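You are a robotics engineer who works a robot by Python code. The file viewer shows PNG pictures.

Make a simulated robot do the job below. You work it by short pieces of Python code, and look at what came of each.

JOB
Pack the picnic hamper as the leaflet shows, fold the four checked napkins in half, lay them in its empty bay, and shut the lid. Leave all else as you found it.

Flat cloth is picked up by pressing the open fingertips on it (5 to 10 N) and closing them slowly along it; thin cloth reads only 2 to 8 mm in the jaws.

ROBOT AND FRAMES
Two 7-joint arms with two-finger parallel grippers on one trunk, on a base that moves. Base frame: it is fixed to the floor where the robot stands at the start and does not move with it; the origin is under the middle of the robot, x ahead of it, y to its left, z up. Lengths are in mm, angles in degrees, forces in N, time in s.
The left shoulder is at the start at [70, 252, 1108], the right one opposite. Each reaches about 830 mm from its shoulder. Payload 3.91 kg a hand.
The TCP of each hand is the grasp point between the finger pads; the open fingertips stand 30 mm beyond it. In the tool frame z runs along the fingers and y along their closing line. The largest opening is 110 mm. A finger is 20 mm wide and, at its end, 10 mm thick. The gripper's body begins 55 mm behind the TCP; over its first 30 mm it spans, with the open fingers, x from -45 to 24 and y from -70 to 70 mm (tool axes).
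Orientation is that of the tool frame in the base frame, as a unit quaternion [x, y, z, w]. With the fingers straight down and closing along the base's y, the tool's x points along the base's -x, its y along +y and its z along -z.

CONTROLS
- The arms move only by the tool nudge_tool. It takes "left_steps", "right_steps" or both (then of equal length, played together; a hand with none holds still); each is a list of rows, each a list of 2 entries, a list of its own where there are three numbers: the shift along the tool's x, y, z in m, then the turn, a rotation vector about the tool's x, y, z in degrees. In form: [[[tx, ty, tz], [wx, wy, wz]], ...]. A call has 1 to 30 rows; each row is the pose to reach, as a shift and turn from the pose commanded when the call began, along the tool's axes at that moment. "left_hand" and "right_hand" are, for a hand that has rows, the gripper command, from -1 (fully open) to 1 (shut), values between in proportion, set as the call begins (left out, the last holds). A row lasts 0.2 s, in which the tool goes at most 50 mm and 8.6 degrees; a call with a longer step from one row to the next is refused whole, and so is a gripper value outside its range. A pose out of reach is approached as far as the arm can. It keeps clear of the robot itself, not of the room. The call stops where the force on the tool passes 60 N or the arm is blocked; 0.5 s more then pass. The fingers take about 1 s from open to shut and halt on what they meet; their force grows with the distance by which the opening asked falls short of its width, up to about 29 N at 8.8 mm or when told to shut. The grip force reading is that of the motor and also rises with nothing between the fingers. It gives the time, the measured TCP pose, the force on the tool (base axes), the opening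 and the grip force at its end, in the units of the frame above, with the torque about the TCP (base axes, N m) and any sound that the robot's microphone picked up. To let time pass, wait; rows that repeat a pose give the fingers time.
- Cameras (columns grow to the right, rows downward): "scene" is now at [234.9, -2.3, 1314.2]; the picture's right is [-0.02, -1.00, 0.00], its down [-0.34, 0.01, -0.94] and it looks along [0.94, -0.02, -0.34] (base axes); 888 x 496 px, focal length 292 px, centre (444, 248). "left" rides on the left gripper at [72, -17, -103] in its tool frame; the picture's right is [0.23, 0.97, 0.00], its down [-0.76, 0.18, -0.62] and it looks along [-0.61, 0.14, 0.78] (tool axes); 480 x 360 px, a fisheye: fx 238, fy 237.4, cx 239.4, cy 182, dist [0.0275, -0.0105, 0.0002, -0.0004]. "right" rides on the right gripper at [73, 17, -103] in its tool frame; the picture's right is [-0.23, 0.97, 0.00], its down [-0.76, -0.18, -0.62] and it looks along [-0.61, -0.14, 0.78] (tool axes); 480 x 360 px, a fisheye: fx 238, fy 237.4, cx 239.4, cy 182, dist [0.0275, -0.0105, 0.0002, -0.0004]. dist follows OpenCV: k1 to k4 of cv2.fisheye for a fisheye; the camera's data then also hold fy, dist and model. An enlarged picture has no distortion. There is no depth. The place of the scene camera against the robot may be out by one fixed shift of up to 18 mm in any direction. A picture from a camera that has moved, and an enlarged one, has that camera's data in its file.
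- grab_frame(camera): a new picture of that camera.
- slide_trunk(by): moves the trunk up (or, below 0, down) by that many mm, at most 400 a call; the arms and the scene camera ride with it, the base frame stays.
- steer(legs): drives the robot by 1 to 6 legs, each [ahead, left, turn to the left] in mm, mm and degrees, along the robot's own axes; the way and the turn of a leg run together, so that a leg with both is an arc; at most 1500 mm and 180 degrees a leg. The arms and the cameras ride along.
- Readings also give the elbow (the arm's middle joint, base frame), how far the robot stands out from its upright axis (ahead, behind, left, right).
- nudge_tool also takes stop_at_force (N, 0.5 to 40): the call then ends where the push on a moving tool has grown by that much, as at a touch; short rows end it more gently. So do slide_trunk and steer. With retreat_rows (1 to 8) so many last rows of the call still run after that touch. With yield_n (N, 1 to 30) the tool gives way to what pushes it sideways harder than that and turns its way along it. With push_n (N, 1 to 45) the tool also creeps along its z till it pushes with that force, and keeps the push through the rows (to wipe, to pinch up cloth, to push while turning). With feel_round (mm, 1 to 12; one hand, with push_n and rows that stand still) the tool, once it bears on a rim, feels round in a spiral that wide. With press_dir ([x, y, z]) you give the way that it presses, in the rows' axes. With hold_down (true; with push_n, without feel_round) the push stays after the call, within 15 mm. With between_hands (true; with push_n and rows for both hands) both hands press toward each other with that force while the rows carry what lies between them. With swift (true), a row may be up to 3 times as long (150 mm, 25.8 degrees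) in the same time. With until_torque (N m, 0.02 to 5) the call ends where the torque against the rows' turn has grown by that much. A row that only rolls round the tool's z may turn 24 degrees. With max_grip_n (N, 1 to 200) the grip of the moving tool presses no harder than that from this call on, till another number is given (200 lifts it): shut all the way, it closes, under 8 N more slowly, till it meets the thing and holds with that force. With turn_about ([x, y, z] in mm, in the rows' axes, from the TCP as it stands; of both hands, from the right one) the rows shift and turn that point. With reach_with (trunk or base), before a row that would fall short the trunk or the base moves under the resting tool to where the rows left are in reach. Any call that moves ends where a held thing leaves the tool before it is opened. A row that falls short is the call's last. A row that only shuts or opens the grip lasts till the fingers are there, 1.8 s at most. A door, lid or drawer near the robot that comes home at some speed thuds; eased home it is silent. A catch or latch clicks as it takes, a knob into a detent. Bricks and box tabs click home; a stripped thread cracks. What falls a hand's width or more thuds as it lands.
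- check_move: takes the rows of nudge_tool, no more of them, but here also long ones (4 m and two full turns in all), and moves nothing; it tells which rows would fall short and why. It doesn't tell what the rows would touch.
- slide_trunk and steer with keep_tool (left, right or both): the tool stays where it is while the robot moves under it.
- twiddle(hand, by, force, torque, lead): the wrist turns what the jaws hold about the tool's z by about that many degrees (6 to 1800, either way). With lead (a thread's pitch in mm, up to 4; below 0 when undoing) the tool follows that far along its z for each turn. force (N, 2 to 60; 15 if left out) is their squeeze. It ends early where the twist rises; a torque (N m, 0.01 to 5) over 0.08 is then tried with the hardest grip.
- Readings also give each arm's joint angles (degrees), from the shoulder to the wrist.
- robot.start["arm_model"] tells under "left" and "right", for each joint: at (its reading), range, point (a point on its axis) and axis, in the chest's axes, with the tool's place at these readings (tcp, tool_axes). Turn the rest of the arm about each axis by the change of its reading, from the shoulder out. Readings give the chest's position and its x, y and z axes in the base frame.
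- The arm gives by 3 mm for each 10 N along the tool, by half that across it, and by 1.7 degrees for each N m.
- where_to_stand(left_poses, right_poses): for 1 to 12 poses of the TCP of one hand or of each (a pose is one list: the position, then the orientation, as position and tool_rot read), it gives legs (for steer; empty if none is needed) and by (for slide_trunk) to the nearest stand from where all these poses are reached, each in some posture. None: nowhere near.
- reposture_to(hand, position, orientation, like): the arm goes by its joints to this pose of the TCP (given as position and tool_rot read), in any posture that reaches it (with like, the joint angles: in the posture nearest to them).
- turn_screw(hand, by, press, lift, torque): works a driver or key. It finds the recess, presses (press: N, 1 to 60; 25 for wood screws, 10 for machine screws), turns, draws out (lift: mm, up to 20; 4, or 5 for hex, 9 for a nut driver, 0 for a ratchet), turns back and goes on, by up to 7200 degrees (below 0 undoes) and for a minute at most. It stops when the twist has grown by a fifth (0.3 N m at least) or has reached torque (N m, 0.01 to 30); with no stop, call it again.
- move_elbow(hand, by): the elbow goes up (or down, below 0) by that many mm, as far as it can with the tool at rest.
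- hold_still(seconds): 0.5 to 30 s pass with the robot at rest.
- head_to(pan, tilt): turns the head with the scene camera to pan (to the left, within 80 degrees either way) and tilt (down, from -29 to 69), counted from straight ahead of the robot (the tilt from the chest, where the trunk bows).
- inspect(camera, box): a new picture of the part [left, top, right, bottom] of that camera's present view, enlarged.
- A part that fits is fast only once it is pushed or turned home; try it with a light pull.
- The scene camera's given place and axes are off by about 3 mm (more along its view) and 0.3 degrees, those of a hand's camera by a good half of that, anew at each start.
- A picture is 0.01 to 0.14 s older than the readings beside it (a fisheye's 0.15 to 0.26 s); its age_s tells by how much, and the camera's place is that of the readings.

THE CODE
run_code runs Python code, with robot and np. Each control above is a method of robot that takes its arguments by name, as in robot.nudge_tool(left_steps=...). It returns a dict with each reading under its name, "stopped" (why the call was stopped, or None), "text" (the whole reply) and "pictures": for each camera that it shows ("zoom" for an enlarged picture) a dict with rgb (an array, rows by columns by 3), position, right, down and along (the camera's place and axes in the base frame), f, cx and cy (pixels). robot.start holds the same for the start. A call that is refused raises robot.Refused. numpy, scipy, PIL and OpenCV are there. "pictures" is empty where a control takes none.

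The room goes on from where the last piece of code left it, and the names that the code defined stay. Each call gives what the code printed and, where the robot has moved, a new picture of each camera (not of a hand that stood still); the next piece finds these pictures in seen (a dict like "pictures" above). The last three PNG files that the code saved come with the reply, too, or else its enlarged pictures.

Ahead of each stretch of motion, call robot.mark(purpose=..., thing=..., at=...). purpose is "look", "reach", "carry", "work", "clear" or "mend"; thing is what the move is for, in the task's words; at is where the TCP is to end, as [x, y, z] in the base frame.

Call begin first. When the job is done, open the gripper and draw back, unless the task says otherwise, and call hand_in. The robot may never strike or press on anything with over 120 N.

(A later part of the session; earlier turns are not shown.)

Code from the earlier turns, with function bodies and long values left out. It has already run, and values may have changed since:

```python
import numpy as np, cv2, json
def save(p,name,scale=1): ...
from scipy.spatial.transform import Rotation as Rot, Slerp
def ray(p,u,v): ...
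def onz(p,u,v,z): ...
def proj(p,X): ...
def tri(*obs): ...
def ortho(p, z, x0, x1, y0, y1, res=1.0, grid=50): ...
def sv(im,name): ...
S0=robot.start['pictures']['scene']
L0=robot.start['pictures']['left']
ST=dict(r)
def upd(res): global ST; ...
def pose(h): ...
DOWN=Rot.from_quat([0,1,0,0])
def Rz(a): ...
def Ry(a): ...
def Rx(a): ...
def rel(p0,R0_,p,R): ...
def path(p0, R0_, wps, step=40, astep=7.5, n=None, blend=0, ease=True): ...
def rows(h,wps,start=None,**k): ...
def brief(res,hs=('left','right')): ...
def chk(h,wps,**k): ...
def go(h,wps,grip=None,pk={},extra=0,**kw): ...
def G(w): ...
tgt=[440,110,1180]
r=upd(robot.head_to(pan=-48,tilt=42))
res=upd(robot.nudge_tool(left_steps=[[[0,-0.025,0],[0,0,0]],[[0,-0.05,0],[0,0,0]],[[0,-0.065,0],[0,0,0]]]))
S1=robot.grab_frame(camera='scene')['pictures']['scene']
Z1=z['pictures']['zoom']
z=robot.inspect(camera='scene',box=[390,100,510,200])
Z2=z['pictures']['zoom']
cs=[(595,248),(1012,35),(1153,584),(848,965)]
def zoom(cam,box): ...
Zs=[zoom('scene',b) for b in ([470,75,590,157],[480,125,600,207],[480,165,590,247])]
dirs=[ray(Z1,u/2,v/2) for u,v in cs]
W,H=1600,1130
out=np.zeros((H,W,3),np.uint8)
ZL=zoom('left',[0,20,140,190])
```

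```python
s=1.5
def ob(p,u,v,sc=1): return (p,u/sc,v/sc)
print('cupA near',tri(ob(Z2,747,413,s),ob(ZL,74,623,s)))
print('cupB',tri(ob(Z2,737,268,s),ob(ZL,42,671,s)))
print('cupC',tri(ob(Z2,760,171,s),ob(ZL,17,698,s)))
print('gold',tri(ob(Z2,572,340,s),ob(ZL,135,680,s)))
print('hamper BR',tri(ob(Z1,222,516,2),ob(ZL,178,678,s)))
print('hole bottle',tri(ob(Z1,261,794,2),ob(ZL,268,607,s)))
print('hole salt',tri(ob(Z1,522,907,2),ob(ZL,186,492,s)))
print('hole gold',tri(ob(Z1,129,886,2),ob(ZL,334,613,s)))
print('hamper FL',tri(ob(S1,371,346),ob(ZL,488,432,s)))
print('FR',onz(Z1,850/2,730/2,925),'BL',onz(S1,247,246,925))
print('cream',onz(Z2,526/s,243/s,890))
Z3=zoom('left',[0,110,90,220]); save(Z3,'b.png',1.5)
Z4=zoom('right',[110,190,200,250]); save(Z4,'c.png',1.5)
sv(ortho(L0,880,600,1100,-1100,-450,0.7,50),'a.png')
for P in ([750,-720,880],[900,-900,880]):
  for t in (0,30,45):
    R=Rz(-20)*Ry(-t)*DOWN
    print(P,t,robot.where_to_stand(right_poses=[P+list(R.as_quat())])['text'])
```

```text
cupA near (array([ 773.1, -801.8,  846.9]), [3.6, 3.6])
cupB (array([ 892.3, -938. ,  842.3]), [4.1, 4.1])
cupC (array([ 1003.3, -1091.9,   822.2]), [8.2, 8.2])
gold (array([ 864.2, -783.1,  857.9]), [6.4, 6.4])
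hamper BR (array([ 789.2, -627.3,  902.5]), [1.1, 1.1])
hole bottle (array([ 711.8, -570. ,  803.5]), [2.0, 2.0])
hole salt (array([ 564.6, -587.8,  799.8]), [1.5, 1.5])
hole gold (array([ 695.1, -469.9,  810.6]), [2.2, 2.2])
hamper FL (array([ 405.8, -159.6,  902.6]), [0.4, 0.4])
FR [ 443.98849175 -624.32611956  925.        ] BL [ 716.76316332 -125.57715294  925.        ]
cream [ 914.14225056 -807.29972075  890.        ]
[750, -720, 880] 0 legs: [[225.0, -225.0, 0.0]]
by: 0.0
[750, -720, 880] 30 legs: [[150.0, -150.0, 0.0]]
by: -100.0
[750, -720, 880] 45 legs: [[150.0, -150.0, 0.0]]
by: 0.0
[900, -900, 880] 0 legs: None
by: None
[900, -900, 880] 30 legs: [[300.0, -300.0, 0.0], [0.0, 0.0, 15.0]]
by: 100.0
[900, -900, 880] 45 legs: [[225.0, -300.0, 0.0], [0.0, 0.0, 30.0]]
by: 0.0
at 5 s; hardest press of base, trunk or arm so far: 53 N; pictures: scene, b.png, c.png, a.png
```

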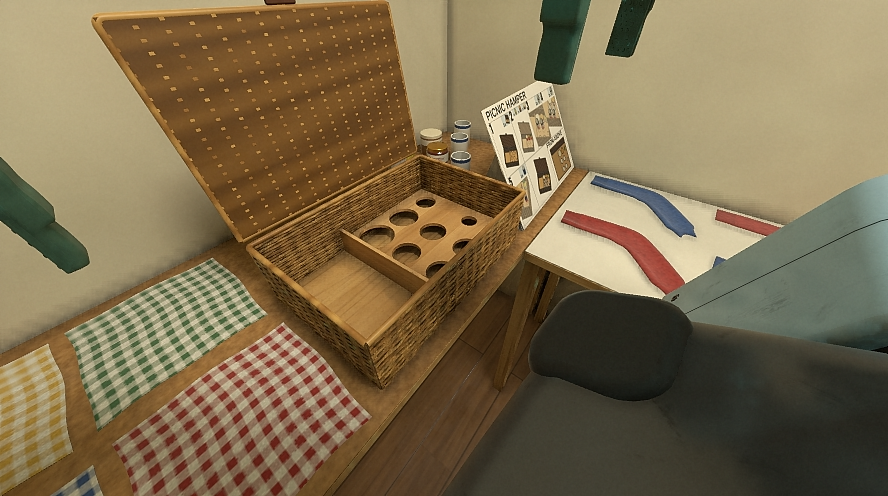

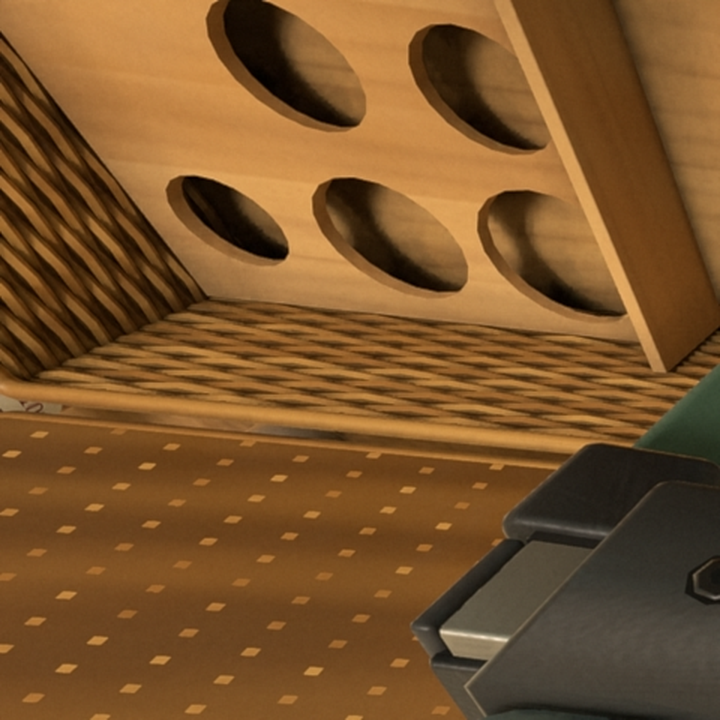

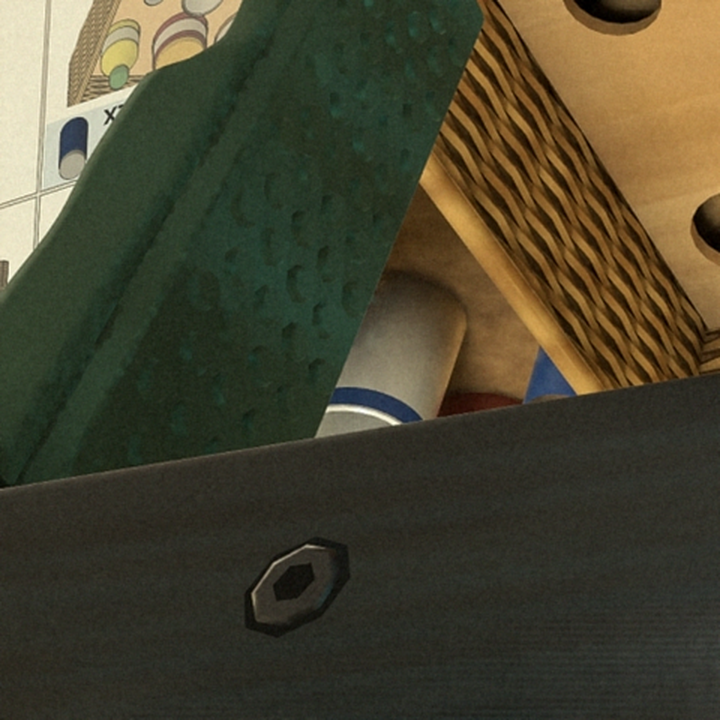

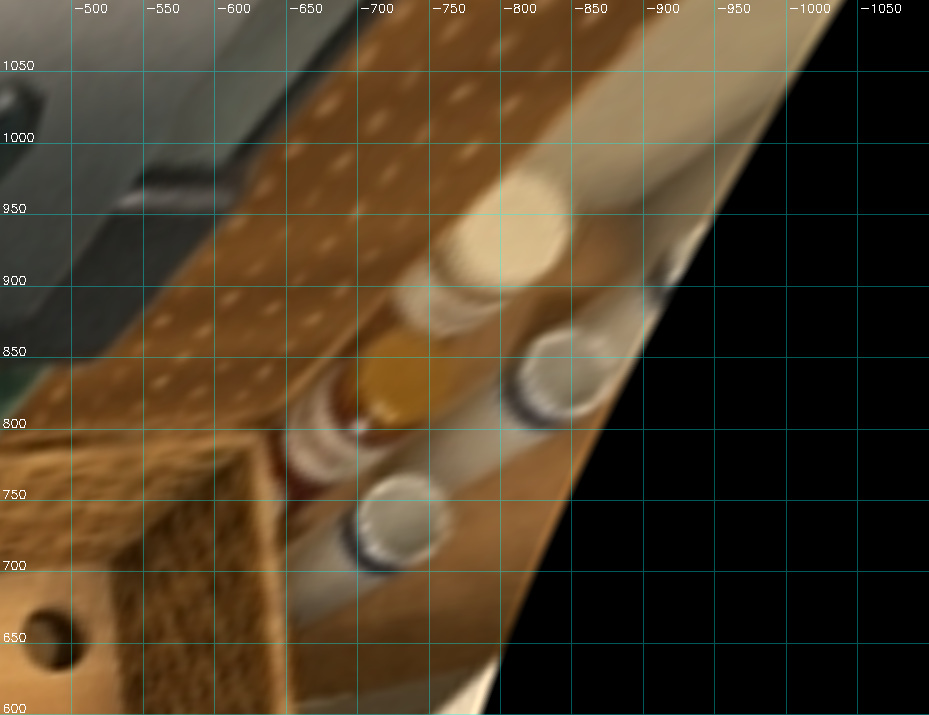

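```python
Z5=zoom('right',[160,0,480,120]); save(Z5,'a.png',1.5)
Z6=zoom('left',[60,0,420,60]); save(Z6,'b.png',1.5)
print(onz(ZL,672/1.5,280/1.5,0),onz(ZL,672/1.5,280/1.5,300))
for P in ([1000,-250,1100],[1100,-250,1100],[1150,-250,1100],[1200,-250,1100],[-900,-250,1100],[-1200,-250,1100],[300,-1000,1100],[300,-1100,1100],[300,-1200,1100],[300,-1300,1100]):
    R=Rz(np.degrees(np.arctan2(P[1]+250,P[0])))*Ry(-80)*DOWN
    print(P,robot.where_to_stand(right_poses=[P+list(R.as_quat())])['text'].replace('\n',' '))
```

```text
[  82.10699979 -115.69575667    0.        ] [149.03437457 -82.1036683  300.        ]
[1000, -250, 1100] legs: [[225.0, 0.0, 0.0]] by: 0.0
[1100, -250, 1100] legs: [[225.0, 0.0, 0.0], [0.0, 0.0, 30.0]] by: 0.0
[1150, -250, 1100] legs: [[300.0, 75.0, 0.0], [0.0, 0.0, 30.0]] by: 100.0
[1200, -250, 1100] legs: [[300.0, 75.0, 0.0], [0.0, 0.0, 30.0]] by: 100.0
[-900, -250, 1100] legs: [[-300.0, 0.0, 0.0]] by: 0.0
[-1200, -250, 1100] legs: [[-450.0, 0.0, 0.0], [0.0, 0.0, -30.0]] by: 0.0
[300, -1000, 1100] legs: [[75.0, -75.0, 0.0]] by: 0.0
[300, -1100, 1100] legs: [[0.0, -225.0, 0.0]] by: 0.0
[300, -1200, 1100] legs: [[0.0, -300.0, 0.0]] by: 0.0
[300, -1300, 1100] legs: [[75.0, -375.0, 0.0]] by: 0.0
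at 5 s; hardest press of base, trunk or arm so far: 53 N; pictures: scene, a.png, b.png
```

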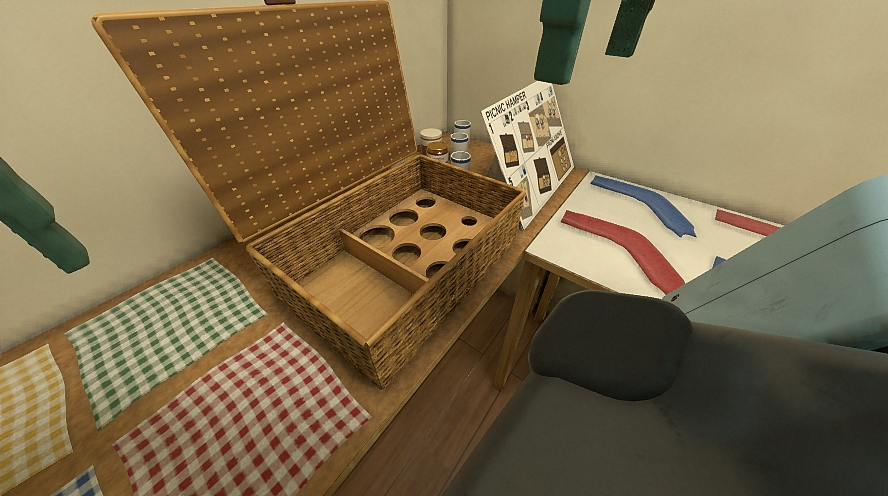

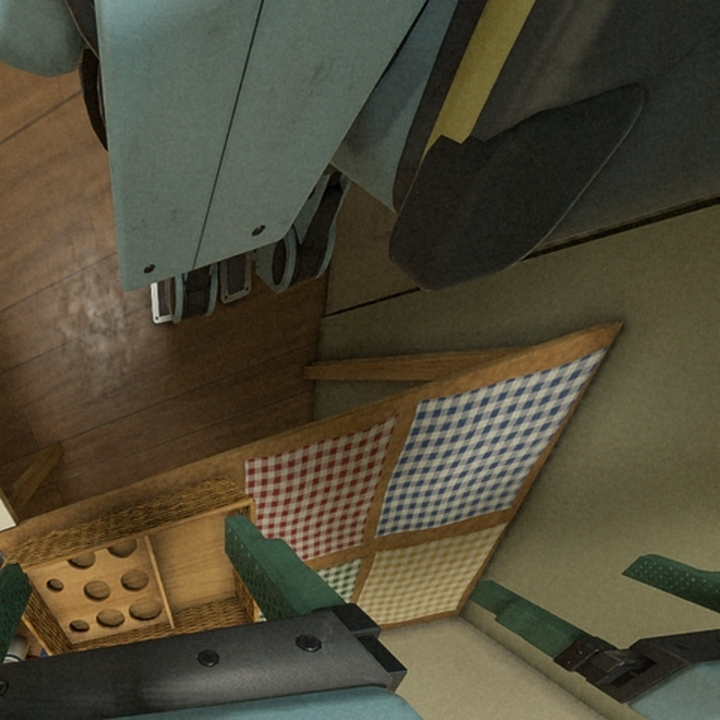

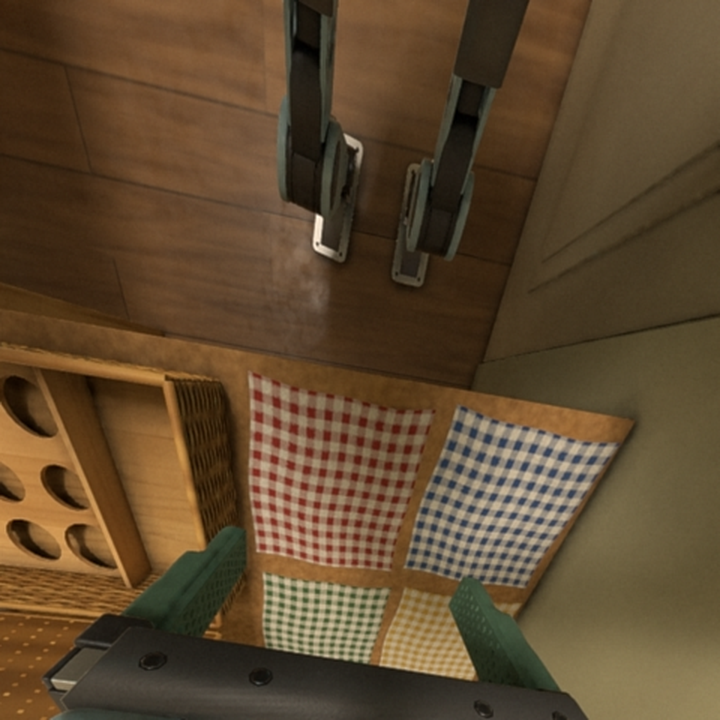

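```python
L1=seen['left'] if 'left' in seen else None
L1=robot.grab_frame(camera='left')['pictures']['left']; R1=robot.grab_frame(camera='right')['pictures']['right']
def gray(p,z,b,res=1.0):
    g=ortho(p,z,*b,res,0).astype(np.float32).mean(2)
    g=cv2.GaussianBlur(g,(0,0),2/res)-cv2.GaussianBlur(g,(0,0),15/res); return g
def match(p,q,z,b,m=25):
    g1=gray(p,z,b); g2=gray(q,z,(b[0]-m,b[1]+m,b[2]-m,b[3]+m))
    c=cv2.matchTemplate(g2,g1,cv2.TM_CCOEFF_NORMED); _,mx,_,loc=cv2.minMaxLoc(c)
    return round(mx,2),(-(loc[1]-m),-(loc[0]-m))
for z in (760,770,780,790,800):
    b=(390,660,-120,170)
    print(z,'L0-L1',match(L0,L1,z,b),'L0-R',match(L0,R1,z,(390,540,-90,170)),'L1-S1',match(L1,S1,z,(440,680,-120,170)),'L0-S1',match(L0,S1,z,(440,680,-120,170)),'L0-S0',match(L0,S0,z,(660,900,-100,180)))
for z in (790,800,810,820,830,840):
    b=(520,730,-590,-410)
    print(z,'L0-R',match(L0,R1,z,b,35),'L1-R',match(L1,R1,z,b,35),'S1-R',match(S1,R1,z,b,35),'S0-R',match(S0,R1,z,b,35))
```

```text
760 L0-L1 (0.92, (2, -4)) L0-R (0.96, (11, 21)) L1-S1 (0.87, (9, 6)) L0-S1 (0.75, (11, 2)) L0-S0 (0.83, (11, -7))
770 L0-L1 (0.94, (2, -3)) L0-R (0.96, (9, 16)) L1-S1 (0.86, (5, 4)) L0-S1 (0.78, (8, 1)) L0-S0 (0.85, (9, -6))
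780 L0-L1 (0.95, (3, -2)) L0-R (0.96, (7, 11)) L1-S1 (0.85, (2, 2)) L0-S1 (0.8, (4, 0)) L0-S0 (0.87, (6, -6))
790 L0-L1 (0.97, (3, -1)) L0-R (0.96, (5, 6)) L1-S1 (0.85, (-2, -1)) L0-S1 (0.83, (1, -1)) L0-S0 (0.88, (3, -6))
800 L0-L1 (0.96, (3, 0)) L0-R (0.96, (3, 1)) L1-S1 (0.85, (-6, -3)) L0-S1 (0.85, (-2, -2)) L0-S0 (0.9, (1, -5))
790 L0-R (0.81, (12, 18)) L1-R (0.78, (8, 34)) S1-R (0.79, (-1, 35)) S0-R (0.65, (11, 35))
800 L0-R (0.81, (10, 13)) L1-R (0.77, (6, 27)) S1-R (0.81, (0, 30)) S0-R (0.81, (10, 34))
810 L0-R (0.86, (7, 8)) L1-R (0.77, (3, 19)) S1-R (0.82, (2, 24)) S0-R (0.83, (10, 27))
820 L0-R (0.85, (5, 4)) L1-R (0.79, (1, 10)) S1-R (0.82, (3, 18)) S0-R (0.82, (10, 20))
830 L0-R (0.85, (2, 0)) L1-R (0.74, (-1, 1)) S1-R (0.81, (5, 12)) S0-R (0.82, (10, 13))
840 L0-R (0.86, (0, -4)) L1-R (0.75, (-3, -7)) S1-R (0.83, (7, 6)) S0-R (0.85, (10, 6))
at 5 s; hardest press of base, trunk or arm so far: 53 N; pictures: none, as the robot has not moved
```

```python
def TR(yaw,tilt): return Rz(yaw)*Ry(-tilt)*DOWN   # fingers lean forward (along yaw) by tilt
def PQ(p,R): return [float(x) for x in p]+[float(x) for x in R.as_quat()]
for t in (0,10,15,20,25,30,40):
    ps=[PQ([915,-925,890],TR(-30,t)),PQ([915,-780,890],TR(-20,t)),PQ([920,-670,890],TR(0,t))]
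    hs=[PQ([660,-360,890],TR(5,t)),PQ([680,-535,890],TR(5,t)),PQ([480,-375,890],TR(5,t)),PQ([490,-465,1000],TR(5,t))]
    print(t,'|',robot.where_to_stand(right_poses=ps)['text'].replace('\n',' '),'|',robot.where_to_stand(right_poses=ps+hs)['text'].replace('\n',' '))
sv(ortho(L0,905,350,900,-700,-50,0.7,50),'a.png')
sv(ortho(R1,905,350,900,-700,-50,0.7,50),'b.png')
sv(ortho(R1,831,350,900,-700,-50,0.7,50),'c.png')
```

```text
0 | legs: None by: None | legs: None by: None
10 | legs: None by: None | legs: None by: None
15 | legs: None by: None | legs: None by: None
20 | legs: [[300.0, -300.0, 0.0], [0.0, 0.0, 15.0]] by: 100.0 | legs: None by: None
25 | legs: [[300.0, -300.0, 0.0], [0.0, 0.0, 15.0]] by: 100.0 | legs: None by: None
30 | legs: [[300.0, -300.0, 0.0], [0.0, 0.0, 15.0]] by: 100.0 | legs: None by: None
40 | legs: [[225.0, -300.0, 0.0], [0.0, 0.0, 15.0]] by: 0.0 | legs: None by: None
at 5 s; hardest press of base, trunk or arm so far: 53 N; pictures: scene, a.png, b.png, c.png
```

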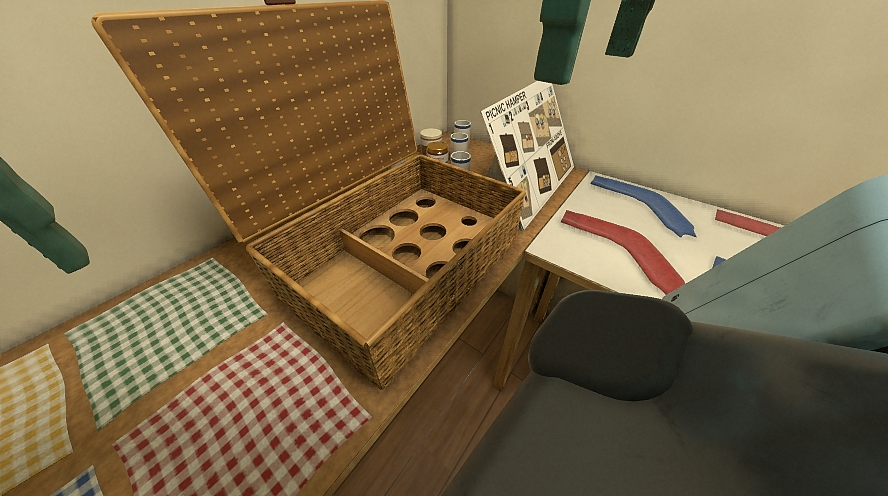

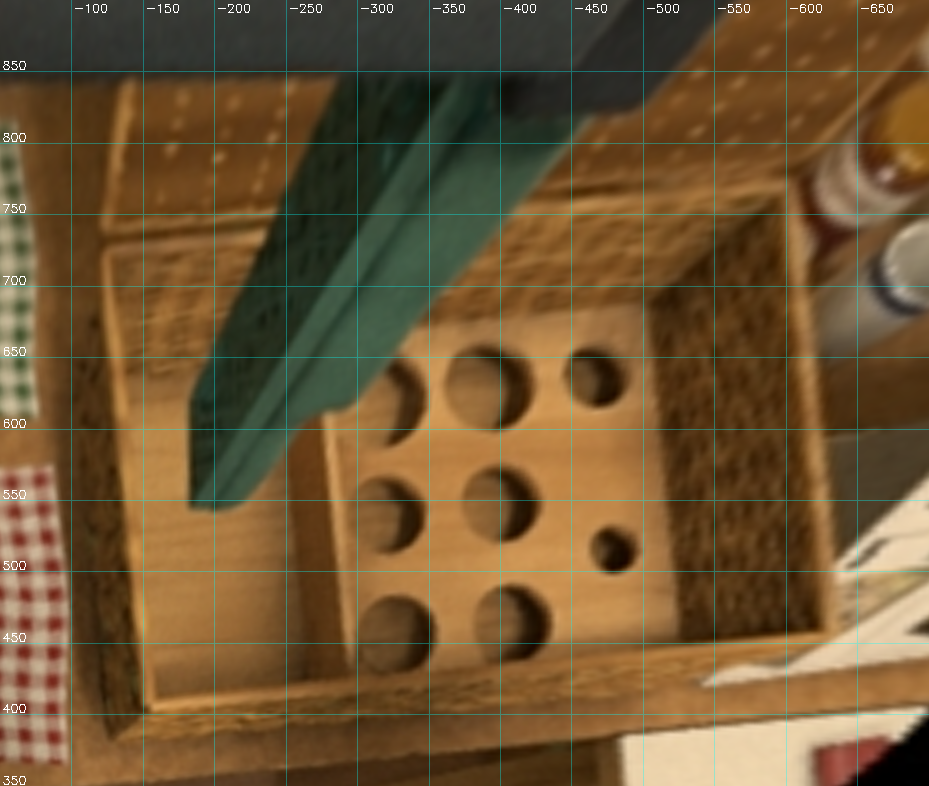

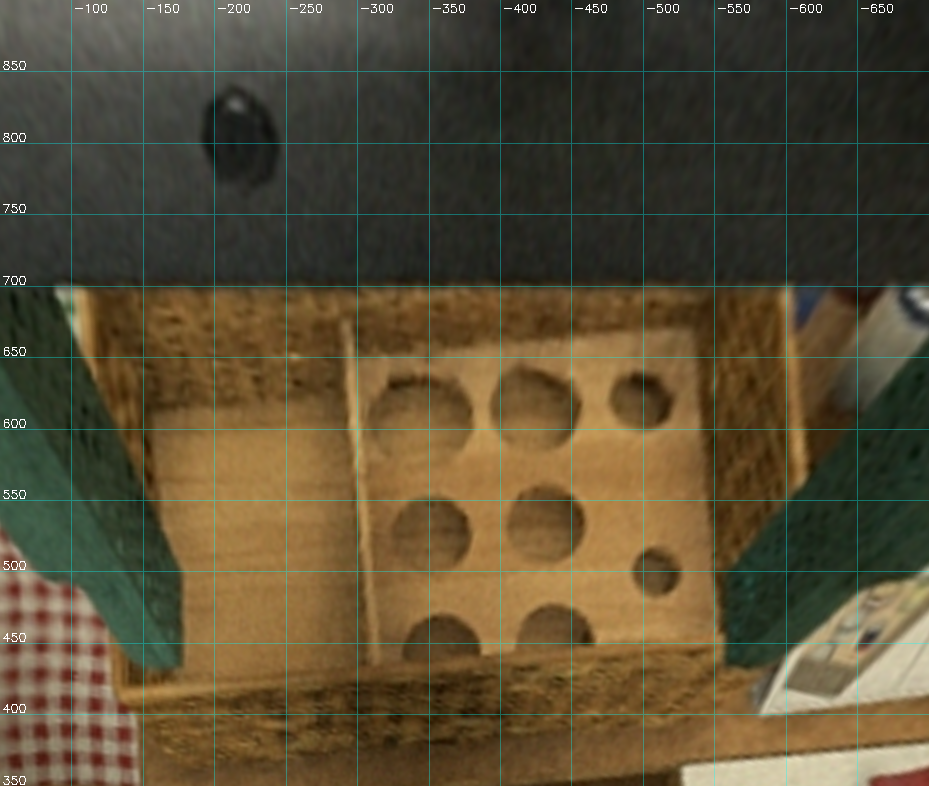

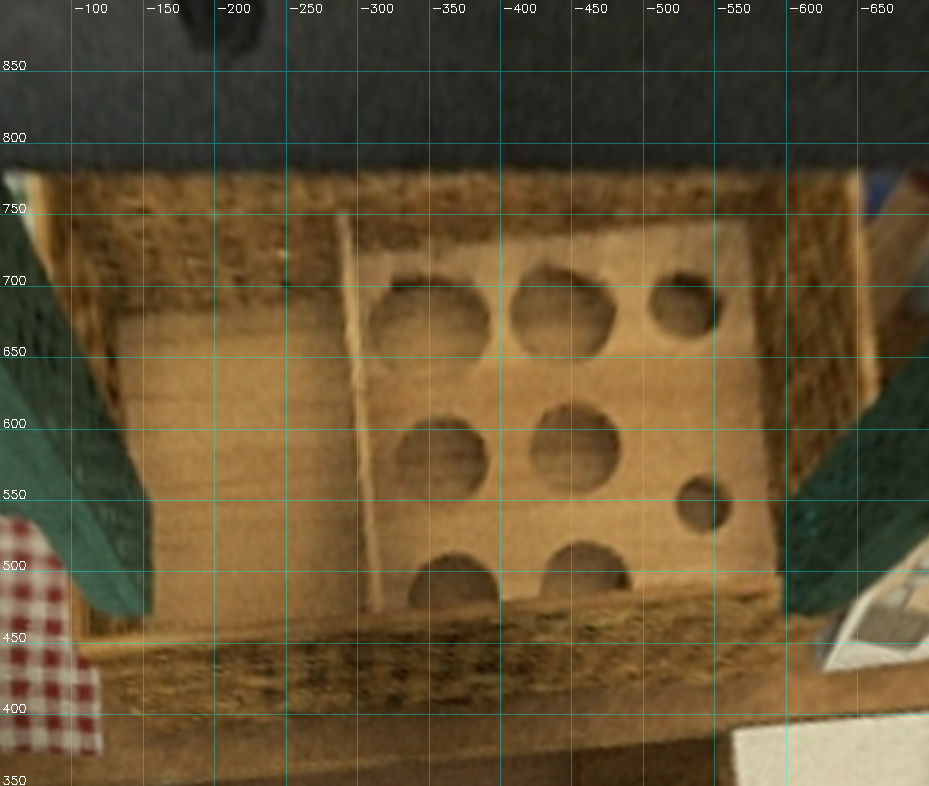

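```python
robot.mark(purpose="reach",thing="stand for the hamper items",at=[281,-323,1357])
r=upd(robot.slide_trunk(by=100)); brief(r); print(r['chest position'],r['chest axes'],r['stands out'],r['trunk travel left (down, up)'],r['robot x, y, heading'])
for t in (10,15,20,25,30,40):
    ps=[PQ([915,-925,890],TR(-30,t)),PQ([915,-780,890],TR(-20,t)),PQ([920,-670,890],TR(0,t))]
    print(t,'|',robot.where_to_stand(right_poses=ps)['text'].replace('\n',' '))
```

```text
t=7.0 stopped=None
 left p=[441.8, 44.8, 1278.6] q=[0.001, 1.0, 0.0, -0.001] F=[-0.1, -0.2, 0.5] T=[0.04, 0.01, 0.0] open=110.0 gf=0.0
   j=[124.9, 13.8, -70.3, 82.9, -73.8, 115.2, -104.3] elbow=[345.8, 304.1, 1331.0]
 right p=[283.0, -324.4, 1355.3] q=[0.001, 1.0, 0.0, 0.004] F=[0.0, -0.2, -0.2] T=[0.01, 0.0, 0.0] open=110.0 gf=0.0
   j=[16.6, 126.8, 41.9, 110.3, -39.0, 106.7, -136.9] elbow=[58.0, -506.9, 1433.0] 
   hardest press of base, trunk or arm so far: 53 N
[17.3, -0.3, 1223.7] [[0.9576, 0.0001, -0.2879], [0.0, 1.0, 0.0002], [0.2879, -0.0002, 0.9576]] [480.0, 280.0, 380.0, 590.0] [-472.0, 42.0] [0.5, 0.8, -0.1]
10 | legs: None by: None
15 | legs: None by: None
20 | legs: [[300.0, -300.0, 0.0], [0.0, 0.0, 15.0]] by: 0.0
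25 | legs: [[300.0, -300.0, 0.0], [0.0, 0.0, 15.0]] by: 0.0
30 | legs: [[300.0, -300.0, 0.0], [0.0, 0.0, 15.0]] by: 0.0
40 | legs: [[300.0, -300.0, 0.0], [0.0, 0.0, 15.0]] by: 0.0
at 7 s; hardest press of base, trunk or arm so far: 53 N; pictures: scene, right, left
```

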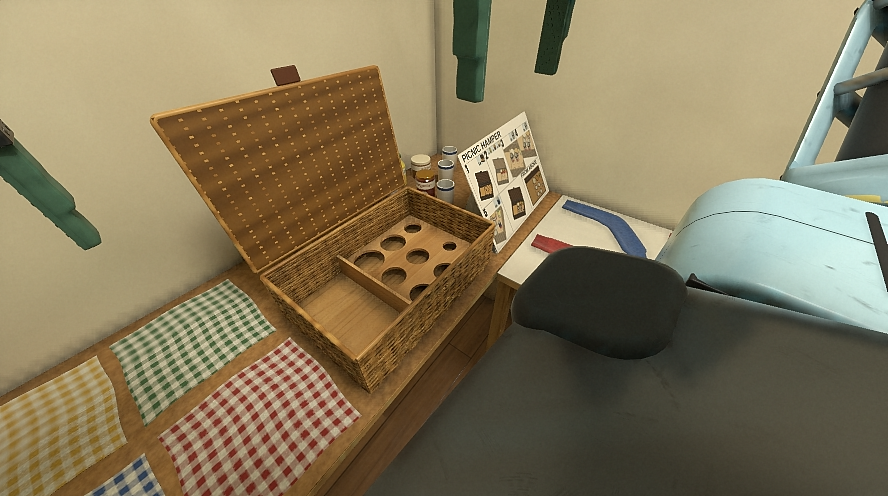

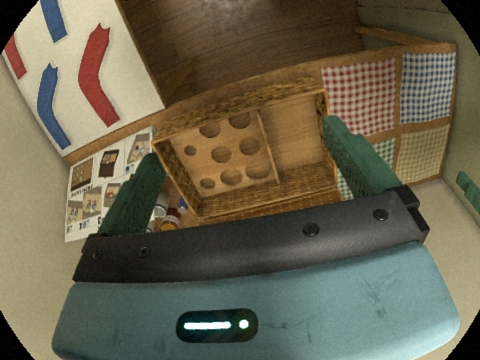

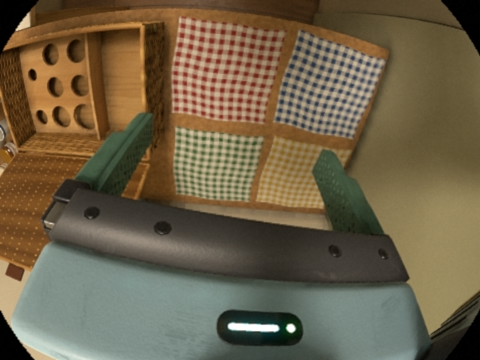

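```python
S2=seen['scene'];R2=seen['right'];L2=seen['left']
Z7=zoom('scene',[380,120,490,215]); save(Z7,'a.png',1.5)
Z8=zoom('right',[135,180,205,240]); save(Z8,'b.png',1.5)
Z9=zoom('right',[50,110,180,250]); save(Z9,'c.png',1.5)
AM=robot.start['arm_model']
def chest(st=None):
    st=st or ST
    return np.array(st['chest position'],float),np.array(st['chest axes'],float).T
def rodr(a,t):
    K=np.array([[0,-a[2],a[1]],[a[2],0,-a[0]],[-a[1],a[0],0]]); return np.eye(3)+np.sin(t)*K+(1-np.cos(t))*K@K
AMN={h:dict(at=np.array(AM[h]['at']),pt=np.array(AM[h]['point']),ax=np.array(AM[h]['axis'])/np.linalg.norm(AM[h]['axis'],axis=1)[:,None],tcp=np.array(AM[h]['tcp']),ta=Rot.from_matrix(np.array(AM[h]['tool_axes']).T).as_matrix(),rg=np.array(AM[h]['range'])) for h in('left','right')}
def fk(h,q,ch=None):
    m=AMN[h]; t,R=ch or chest(); t=t.copy();pts=[];axs=[]
    for i in range(7):
        pts.append(R@m['pt'][i]+t); axs.append(R@m['ax'][i])
        Ri=rodr(m['ax'][i],np.radians(q[i]-m['at'][i]))
        t=t+R@(m['pt'][i]-Ri@m['pt'][i]); R=R@Ri
    return R@m['tcp']+t,R@m['ta'],np.array(pts),np.array(axs)
for h in('left','right'):
    p,R,pts,axs=fk(h,ST[h+'_joint angles']); print(p.round(1),ST[h+'_position'],Rot.from_matrix(R).as_quat().round(3),pts.round(0).tolist(),ST[h+'_elbow'])
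```

```text
[ 441.7   44.7 1278.5] [441.8, 44.8, 1278.6] [ 0.001  1.     0.001 -0.   ] [[36.0, 182.0, 1218.0], [36.0, 252.0, 1218.0], [129.0, 275.0, 1248.0], [347.0, 304.0, 1330.0], [396.0, 228.0, 1380.0], [442.0, 45.0, 1468.0], [442.0, 45.0, 1413.0]] [345.8, 304.1, 1331.0]
[ 283.1 -324.6 1355.4] [283.0, -324.4, 1355.3] [ 0.001  1.    -0.     0.004] [[36.0, -182.0, 1218.0], [36.0, -252.0, 1218.0], [37.0, -332.0, 1278.0], [59.0, -507.0, 1433.0], [136.0, -461.0, 1484.0], [282.0, -325.0, 1545.0], [282.0, -325.0, 1490.0]] [58.0, -506.9, 1433.0]
at 7 s; hardest press of base, trunk or arm so far: 53 N; pictures: a.png, b.png, c.png
```

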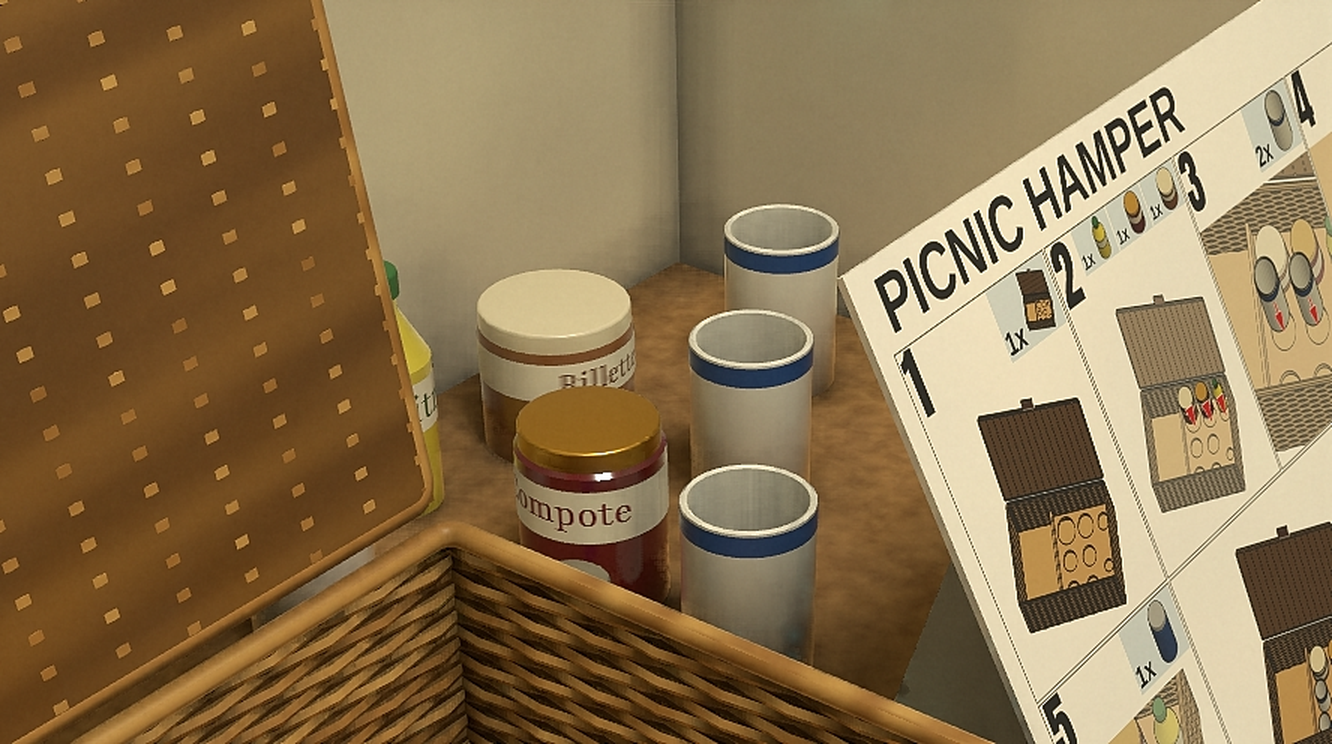

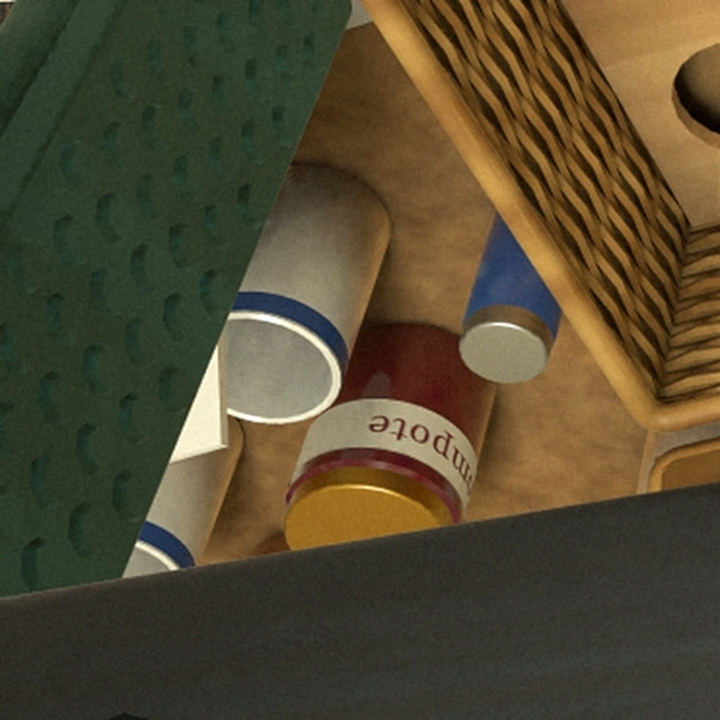

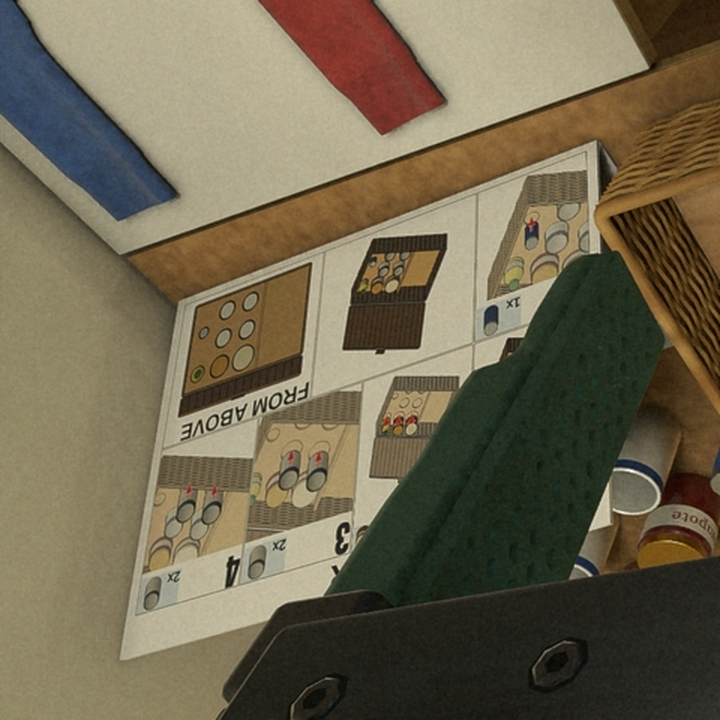

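```python
SH=np.array([-8.,0,13.])
def cs_(p,sh=None):
    q=dict(p); q['position']=np.array(p['position'])+(SH if sh is None else sh); return q
for nm,a,b in [('leaf TL',ob(cs_(Z7),843,277,s),ob(Z8,226,446,s)),('leaf TR',ob(cs_(S2),526,112),ob(Z9,121,659,s)),('cupA',ob(cs_(Z7),748,500,s),ob(Z8,268,367,s)),('gold',ob(cs_(Z7),588,420,s),ob(Z8,368,530,s)),
   ('hamperBR',ob(cs_(Z7),450,530,s),ob(Z8,658,415,s)),('hamperFR',ob(cs_(S2),494,224),ob(Z9,603,210,s)),('sock corner',ob(cs_(S2),498,273),ob(Z9,651,67,s)),('sock corner2',ob(cs_(S2),560,193),ob(Z9,123,255,s)),
   ('lid TL',ob(cs_(S2),152,118),ob(L2,137,262)),('lid tab',ob(cs_(S2),285,73),ob(L2,15,272)),('hamperFL',ob(cs_(S2),358,362),ob(L2,144,25),),('hamperFL',ob(cs_(S2),358,362),ob(R2,325,89),)]:
    print(nm,tri(a,b))
print('salt',onz(Z8,503/s,352/s,880),'bottle',onz(cs_(Z7),378/s,268/s,920))
print('cups',[onz(cs_(Z7),u/s,v/s,895).round() for u,v in[(748,500),(751,339),(781,229),(554,304),(588,420)]])
print('lid TR ray',[onz(cs_(S2),378,67,z).round() for z in (1200,1220,1240)],'TL',[onz(cs_(S2),152,118,z).round() for z in (1200,1220,1240)])
print('table front',onz(L2,60,14,800),onz(L2,390,51,800),onz(R2,180,97,800),onz(R2,330,57,800),onz(R2,455,44,800))
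```

```text
leaf TL (array([ 545.8, -585.8, 1106.6]), [4.6, 4.6])
leaf TR (array([ 565.7, -921.8, 1125.5]), [9.0, 9.0])
cupA (array([ 674. , -685.8,  939.6]), [5.3, 5.3])
gold (array([ 762.3, -686.3,  942.2]), [2.6, 2.6])
hamperBR (array([ 690.4, -544.7,  979.3]), [2.9, 2.9])
hamperFR (array([ 414.3, -568.2,  979. ]), [7.0, 7.0])
sock corner (array([ 381.1, -563.4,  835.3]), [9.6, 9.6])
sock corner2 (array([ 416.4, -992.6,  870.4]), [5.8, 5.8])
lid TL (array([ 616.4,  -71.4, 1267.9]), [42.2, 42.2])
lid tab (array([ 825.3, -360.5, 1256.5]), [15.0, 15.0])
hamperFL (array([ 405.4, -154.9,  900.2]), [1.8, 1.8])
hamperFL (array([ 393.6, -149.4,  933.6]), [5.6, 5.6])
salt [ 747.77032338 -638.8881283   880.        ] bottle [ 975.90953316 -756.15606746  920.        ]
cups [array([ 719., -743.,  895.]), array([ 822., -861.,  895.]), array([ 896., -968.,  895.]), array([ 922., -823.,  895.]), array([ 823., -748.,  895.])]
lid TR ray [array([1051., -771., 1200.]), array([ 961., -703., 1220.]), array([ 871., -635., 1240.])] TL [array([ 997., -135., 1200.]), array([ 912., -129., 1220.]), array([ 827., -123., 1240.])]
table front [ 381.39549682 -446.06047798  800.        ] [310.33579054 414.93396232 800.        ] [ 380.90182688 -521.24595837  800.        ] [353.65424722 -82.18550035 800.        ] [318.69814732 404.7228753  800.        ]
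at 7 s; hardest press of base, trunk or arm so far: 53 N; pictures: none, as the robot has not moved
```

```python
from scipy.optimize import least_squares
pts=[('leaf TL',[ob(Z7,843,277,s),ob(Z1,595,248,2)],[ob(Z8,226,446,s)],None),
('leaf TR',[ob(S2,526,112)],[ob(Z9,121,659,s)],None),
('cupA',[ob(Z7,748,500,s),ob(Z2,747,413,s)],[ob(Z8,268,367,s),ob(ZL,74,623,s)],None),
('gold',[ob(Z7,588,420,s),ob(Z2,572,340,s)],[ob(Z8,368,530,s)],None),
('hamperBR',[ob(Z7,450,530,s),ob(Z2,440,416,s)],[ob(Z8,658,415,s),ob(ZL,178,678,s)],None),
('hamperFR',[ob(S2,494,224),ob(Z1,850,730,2)],[ob(Z9,603,210,s)],None),
('sock',[ob(S2,498,273),ob(S1,524,251)],[ob(Z9,651,67,s)],800),
('sock2',[ob(S2,560,193),ob(Z1,1246,608,2)],[ob(Z9,123,255,s)],800),
('leafBR',[ob(Z1,1153,584,2)],[ob(Z9,178,301,s)],None),
('holeB',[ob(Z1,261,794,2)],[ob(ZL,268,607,s),ob(R2,207,184)],831),
('holeS',[ob(Z1,522,907,2)],[ob(ZL,186,492,s),ob(R2,189.5,150.5)],831),
('redFR',[ob(S1,371,417),ob(S2,360,415)],[ob(L1,166,17),ob(L2,179,16)],800),
('redBR',[ob(S1,284,322),ob(S2,291,337),ob(S0,495,435)],[ob(L1,159,133),ob(L2,173,117)],800),
('greenBR',[ob(S1,214,258),ob(S2,229,279),ob(S0,467,336)],[ob(L2,176,197)],800),
]
for mode in('base','cam'):
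  def shf(p,x): return x if mode=='base' else x[0]*p['right']+x[1]*p['down']+x[2]*p['along']
  def resid(x,pr=False):
    out=[]
    for i,(nm,a,b,z) in enumerate(pts):
        X=x[3+3*i:6+3*i];rr=[]
        for p,u,v in a:
            o,d=ray(cs_(p,shf(p,x[:3])),u,v); rr.append(np.cross(X-o,d))
        for p,u,v in b:
            o,d=ray(p,u,v); rr.append(np.cross(X-o,d))
        out+=list(np.ravel(rr))
        if z: out.append((X[2]-z)*0.5)
        if pr: print(nm,X.round(),np.linalg.norm(rr,axis=1).round(1))
    return out
  x0=np.r_[0,0,0,np.ravel([tri(*a,*b)[0] for _,a,b,_ in pts])]
  f=least_squares(resid,x0,loss='soft_l1',f_scale=3); print(mode,f.x[:3].round(1),f.cost); resid(f.x,True)
for p in(S0,S1,S2): print(p['position'],p['along'])
```

```text
base [11.9  8.7 -3. ] 177.13354300332531
leaf TL [ 592. -618. 1066.] [0.9 0.6 1.3]
leaf TR [  637. -1029.  1069.] [1.8 1.7]
cupA [ 735. -729.  883.] [0.6 2.4 2.1 2.6]
gold [ 825. -724.  891.] [1.5 1.3 3.2]
hamperBR [ 747. -569.  933.] [0.7 1.  4.3 5. ]
hamperFR [ 442. -588.  939.] [0.9 1.4 2.7]
sock [ 402. -575.  798.] [1.3 2.5 1.2]
sock2 [  448. -1071.   803.] [9.7 3.1 1.7]
leafBR [  494. -1055.   806.] [0.4 0.4]
holeB [ 689. -531.  832.] [1.5 0.8 2.1]
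holeS [ 549. -544.  832.] [1.1 1.8 3.6]
redFR [ 383. -106.  804.] [2.3 2.8 3.5 2.3]
redBR [643. -96. 794.] [1.1 2.5 4.1 4.7 6.8]
greenBR [932. -67. 797.] [1.  1.  5.1 7.4]
cam [-13.9   0.9   6.1] 186.16068085392058
leaf TL [ 593. -618. 1065.] [0.6 0.4 0.7]
leaf TR [  640. -1033.  1067.] [2.  1.9]
cupA [ 735. -730.  882.] [0.9 2.3 1.9 2.9]
gold [ 825. -724.  890.] [1.2 1.  2.4]
hamperBR [ 746. -569.  933.] [0.9 1.1 3.7 5.9]
hamperFR [ 442. -588.  939.] [0.8 1.4 2.6]
sock [ 402. -575.  798.] [1.3 2.7 1.2]
sock2 [  448. -1071.   802.] [9.8 2.9 1.7]
leafBR [  495. -1057.   805.] [0.3 0.3]
holeB [ 689. -531.  832.] [0.9 0.9 1.9]
holeS [ 549. -544.  832.] [0.8 1.9 3.5]
redFR [ 384. -107.  803.] [1.4 2.2 2.4 1.7]
redBR [646. -97. 790.] [1.1 2.8 8.5 4.8 6.2]
greenBR [935. -68. 793.] [1.7 2.1 2.8 7.7]
[ 234.9   -2.3 1314.2] [ 0.9392 -0.0194 -0.3429]
[ 190.2  -71.3 1274.1] [ 0.4974 -0.5521 -0.6691]
[ 129.6  -72.3 1393.2] [ 0.4969 -0.5517 -0.6699]
at 7 s; hardest press of base, trunk or arm so far: 53 N; pictures: none, as the robot has not moved
```

```python
SH=np.array([11.9,8.7,-3.])
for P,t in (([915,-925,875],15),([915,-925,875],20),([915,-925,875],25),([915,-925,875],30),([915,-990,875],25),([915,-1020,875],30),([880,-1020,875],25)):
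    print(P,t,'|',robot.where_to_stand(right_poses=[PQ(P,TR(-35,t))])['text'].replace('\n',' '))
for P in ([485,-368,885],[493,-460,885],[578,-358,885]):
  for yaw,t in ((5,0),(95,0),(95,20),(50,20),(5,20)):
    print(P,yaw,t,'|',robot.where_to_stand(right_poses=[PQ(P,TR(yaw,t)),PQ([825,-825,875],TR(-30,20))])['text'].replace('\n',' '))
```

```text
[915, -925, 875] 15 | legs: None by: None
[915, -925, 875] 20 | legs: [[300.0, -300.0, 0.0], [0.0, 0.0, 15.0]] by: 0.0
[915, -925, 875] 25 | legs: [[300.0, -300.0, 0.0], [0.0, 0.0, 15.0]] by: 0.0
[915, -925, 875] 30 | legs: [[300.0, -300.0, 0.0], [0.0, 0.0, 15.0]] by: 0.0
[915, -990, 875] 25 | legs: None by: None
[915, -1020, 875] 30 | legs: None by: None
[880, -1020, 875] 25 | legs: None by: None
[485, -368, 885] 5 0 | legs: [[300.0, -300.0, 0.0]] by: 0.0
[485, -368, 885] 95 0 | legs: [[300.0, -300.0, 0.0]] by: 0.0
[485, -368, 885] 95 20 | legs: [[150.0, -375.0, 0.0], [0.0, 0.0, 15.0]] by: -200.0
[485, -368, 885] 50 20 | legs: [[150.0, -375.0, 0.0], [0.0, 0.0, 30.0]] by: 0.0
[485, -368, 885] 5 20 | legs: [[150.0, -375.0, 0.0], [0.0, 0.0, 15.0]] by: -100.0
[493, -460, 885] 5 0 | legs: [[150.0, -375.0, 0.0], [0.0, 0.0, 15.0]] by: -100.0
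[493, -460, 885] 95 0 | legs: [[150.0, -375.0, 0.0], [0.0, 0.0, 15.0]] by: -100.0
[493, -460, 885] 95 20 | legs: [[150.0, -375.0, 0.0]] by: -200.0
[493, -460, 885] 50 20 | legs: [[150.0, -375.0, 0.0]] by: -100.0
[493, -460, 885] 5 20 | legs: [[150.0, -375.0, 0.0]] by: -200.0
[578, -358, 885] 5 0 | legs: [[300.0, -300.0, 0.0]] by: 0.0
[578, -358, 885] 95 0 | legs: [[300.0, -300.0, 0.0]] by: 0.0
[578, -358, 885] 95 20 | legs: [[300.0, -300.0, 0.0]] by: 0.0
[578, -358, 885] 50 20 | legs: [[300.0, -300.0, 0.0]] by: 0.0
[578, -358, 885] 5 20 | legs: [[300.0, -300.0, 0.0]] by: 0.0
at 7 s; hardest press of base, trunk or arm so far: 53 N; pictures: scene
```

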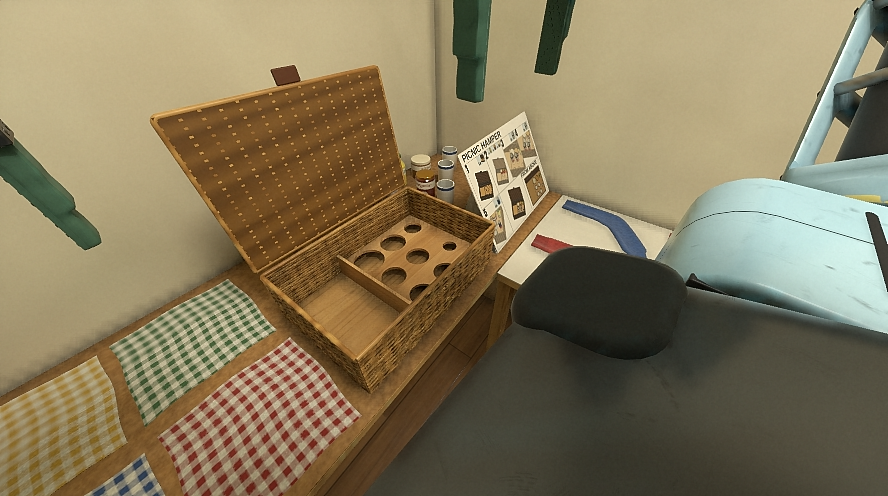

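```python
def leg_to(x,y,hd):
    x0,y0,h0=ST['robot x, y, heading']; th=np.radians(hd-h0)
    d=Rz(-h0).apply([x-x0,y-y0,0])[:2]
    V=np.eye(2) if abs(th)<1e-4 else np.array([[np.sin(th),-(1-np.cos(th))],[1-np.cos(th),np.sin(th)]])/th
    a=np.linalg.solve(V,d); return [float(a[0]),float(a[1]),float(hd-h0)]
lg=leg_to(288,-302,15); print(lg)
robot.mark(purpose="reach",thing="stand before the hamper, for bottle, jars and cups",at=[645,-542,1355])
r=upd(robot.steer(legs=[lg])); brief(r); print(r['robot x, y, heading'],r['chest position'],r['chest axes'],r['stands out'])
```

```text
[246.524524140403, -338.50016842426993, 15.1]
t=10.9 stopped=None
 left p=[703.8, -148.6, 1280.1] q=[-0.129, 0.992, 0.0, 0.001] F=[-0.1, -0.2, 0.1] T=[0.01, -0.02, 0.0] open=110.0 gf=0.0
   j=[125.0, 13.8, -70.3, 82.9, -73.7, 115.2, -104.2] elbow=[544.9, 77.8, 1332.1]
 right p=[645.0, -545.3, 1356.3] q=[-0.129, 0.992, 0.0, 0.003] F=[0.4, -0.3, -0.2] T=[0.03, 0.04, 0.0] open=110.0 gf=0.0
   j=[16.6, 126.9, 41.9, 110.2, -38.7, 106.8, -136.9] elbow=[476.0, -778.9, 1433.9] 
   hardest press of base, trunk or arm so far: 53 N
[286.3, -306.1, 15.0] [305.6, -301.0, 1223.8] [[0.9255, 0.2467, -0.2874], [-0.2574, 0.9663, 0.0005], [0.2778, 0.0735, 0.9578]] [480.0, 280.0, 370.0, 590.0]
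at 11 s; hardest press of base, trunk or arm so far: 53 N; pictures: scene, right, left
```

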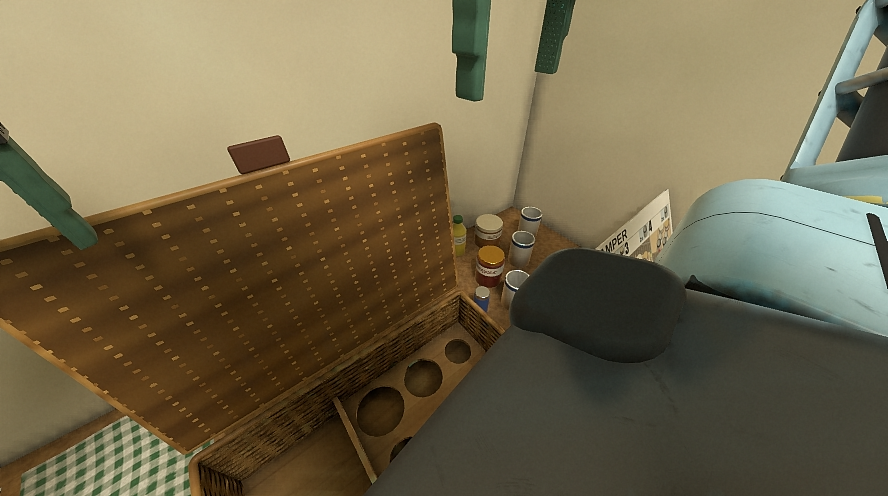

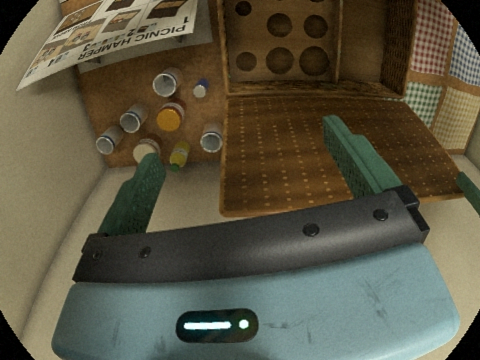

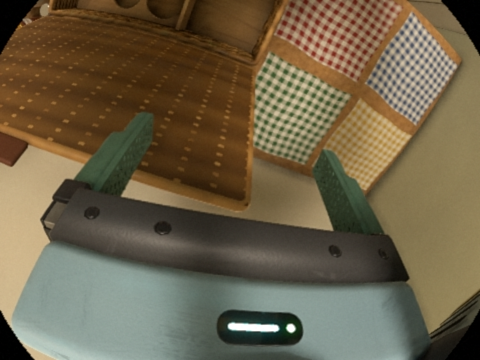

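```python
S3=seen['scene'];R3=seen['right'];L3=seen['left']
ZA=zoom('right',[90,55,235,185]); save(ZA,'a.png',2)
ZB=zoom('right',[215,0,350,110]); save(ZB,'b.png',2)
ZC=zoom('scene',[410,195,590,325]); save(ZC,'c.png',1.5)
ZD=zoom('scene',[320,280,520,496])
ZE=zoom('right',[140,60,230,140]);ZF=zoom('right',[90,100,170,175]);ZG=zoom('right',[150,110,235,185])
print(ZA['f'],ZB['f'],ZC['f'],ZE['f'])
```

```text
609.9 633.2 1112.9 1077.4
at 11 s; hardest press of base, trunk or arm so far: 53 N; pictures: a.png, b.png, c.png
```

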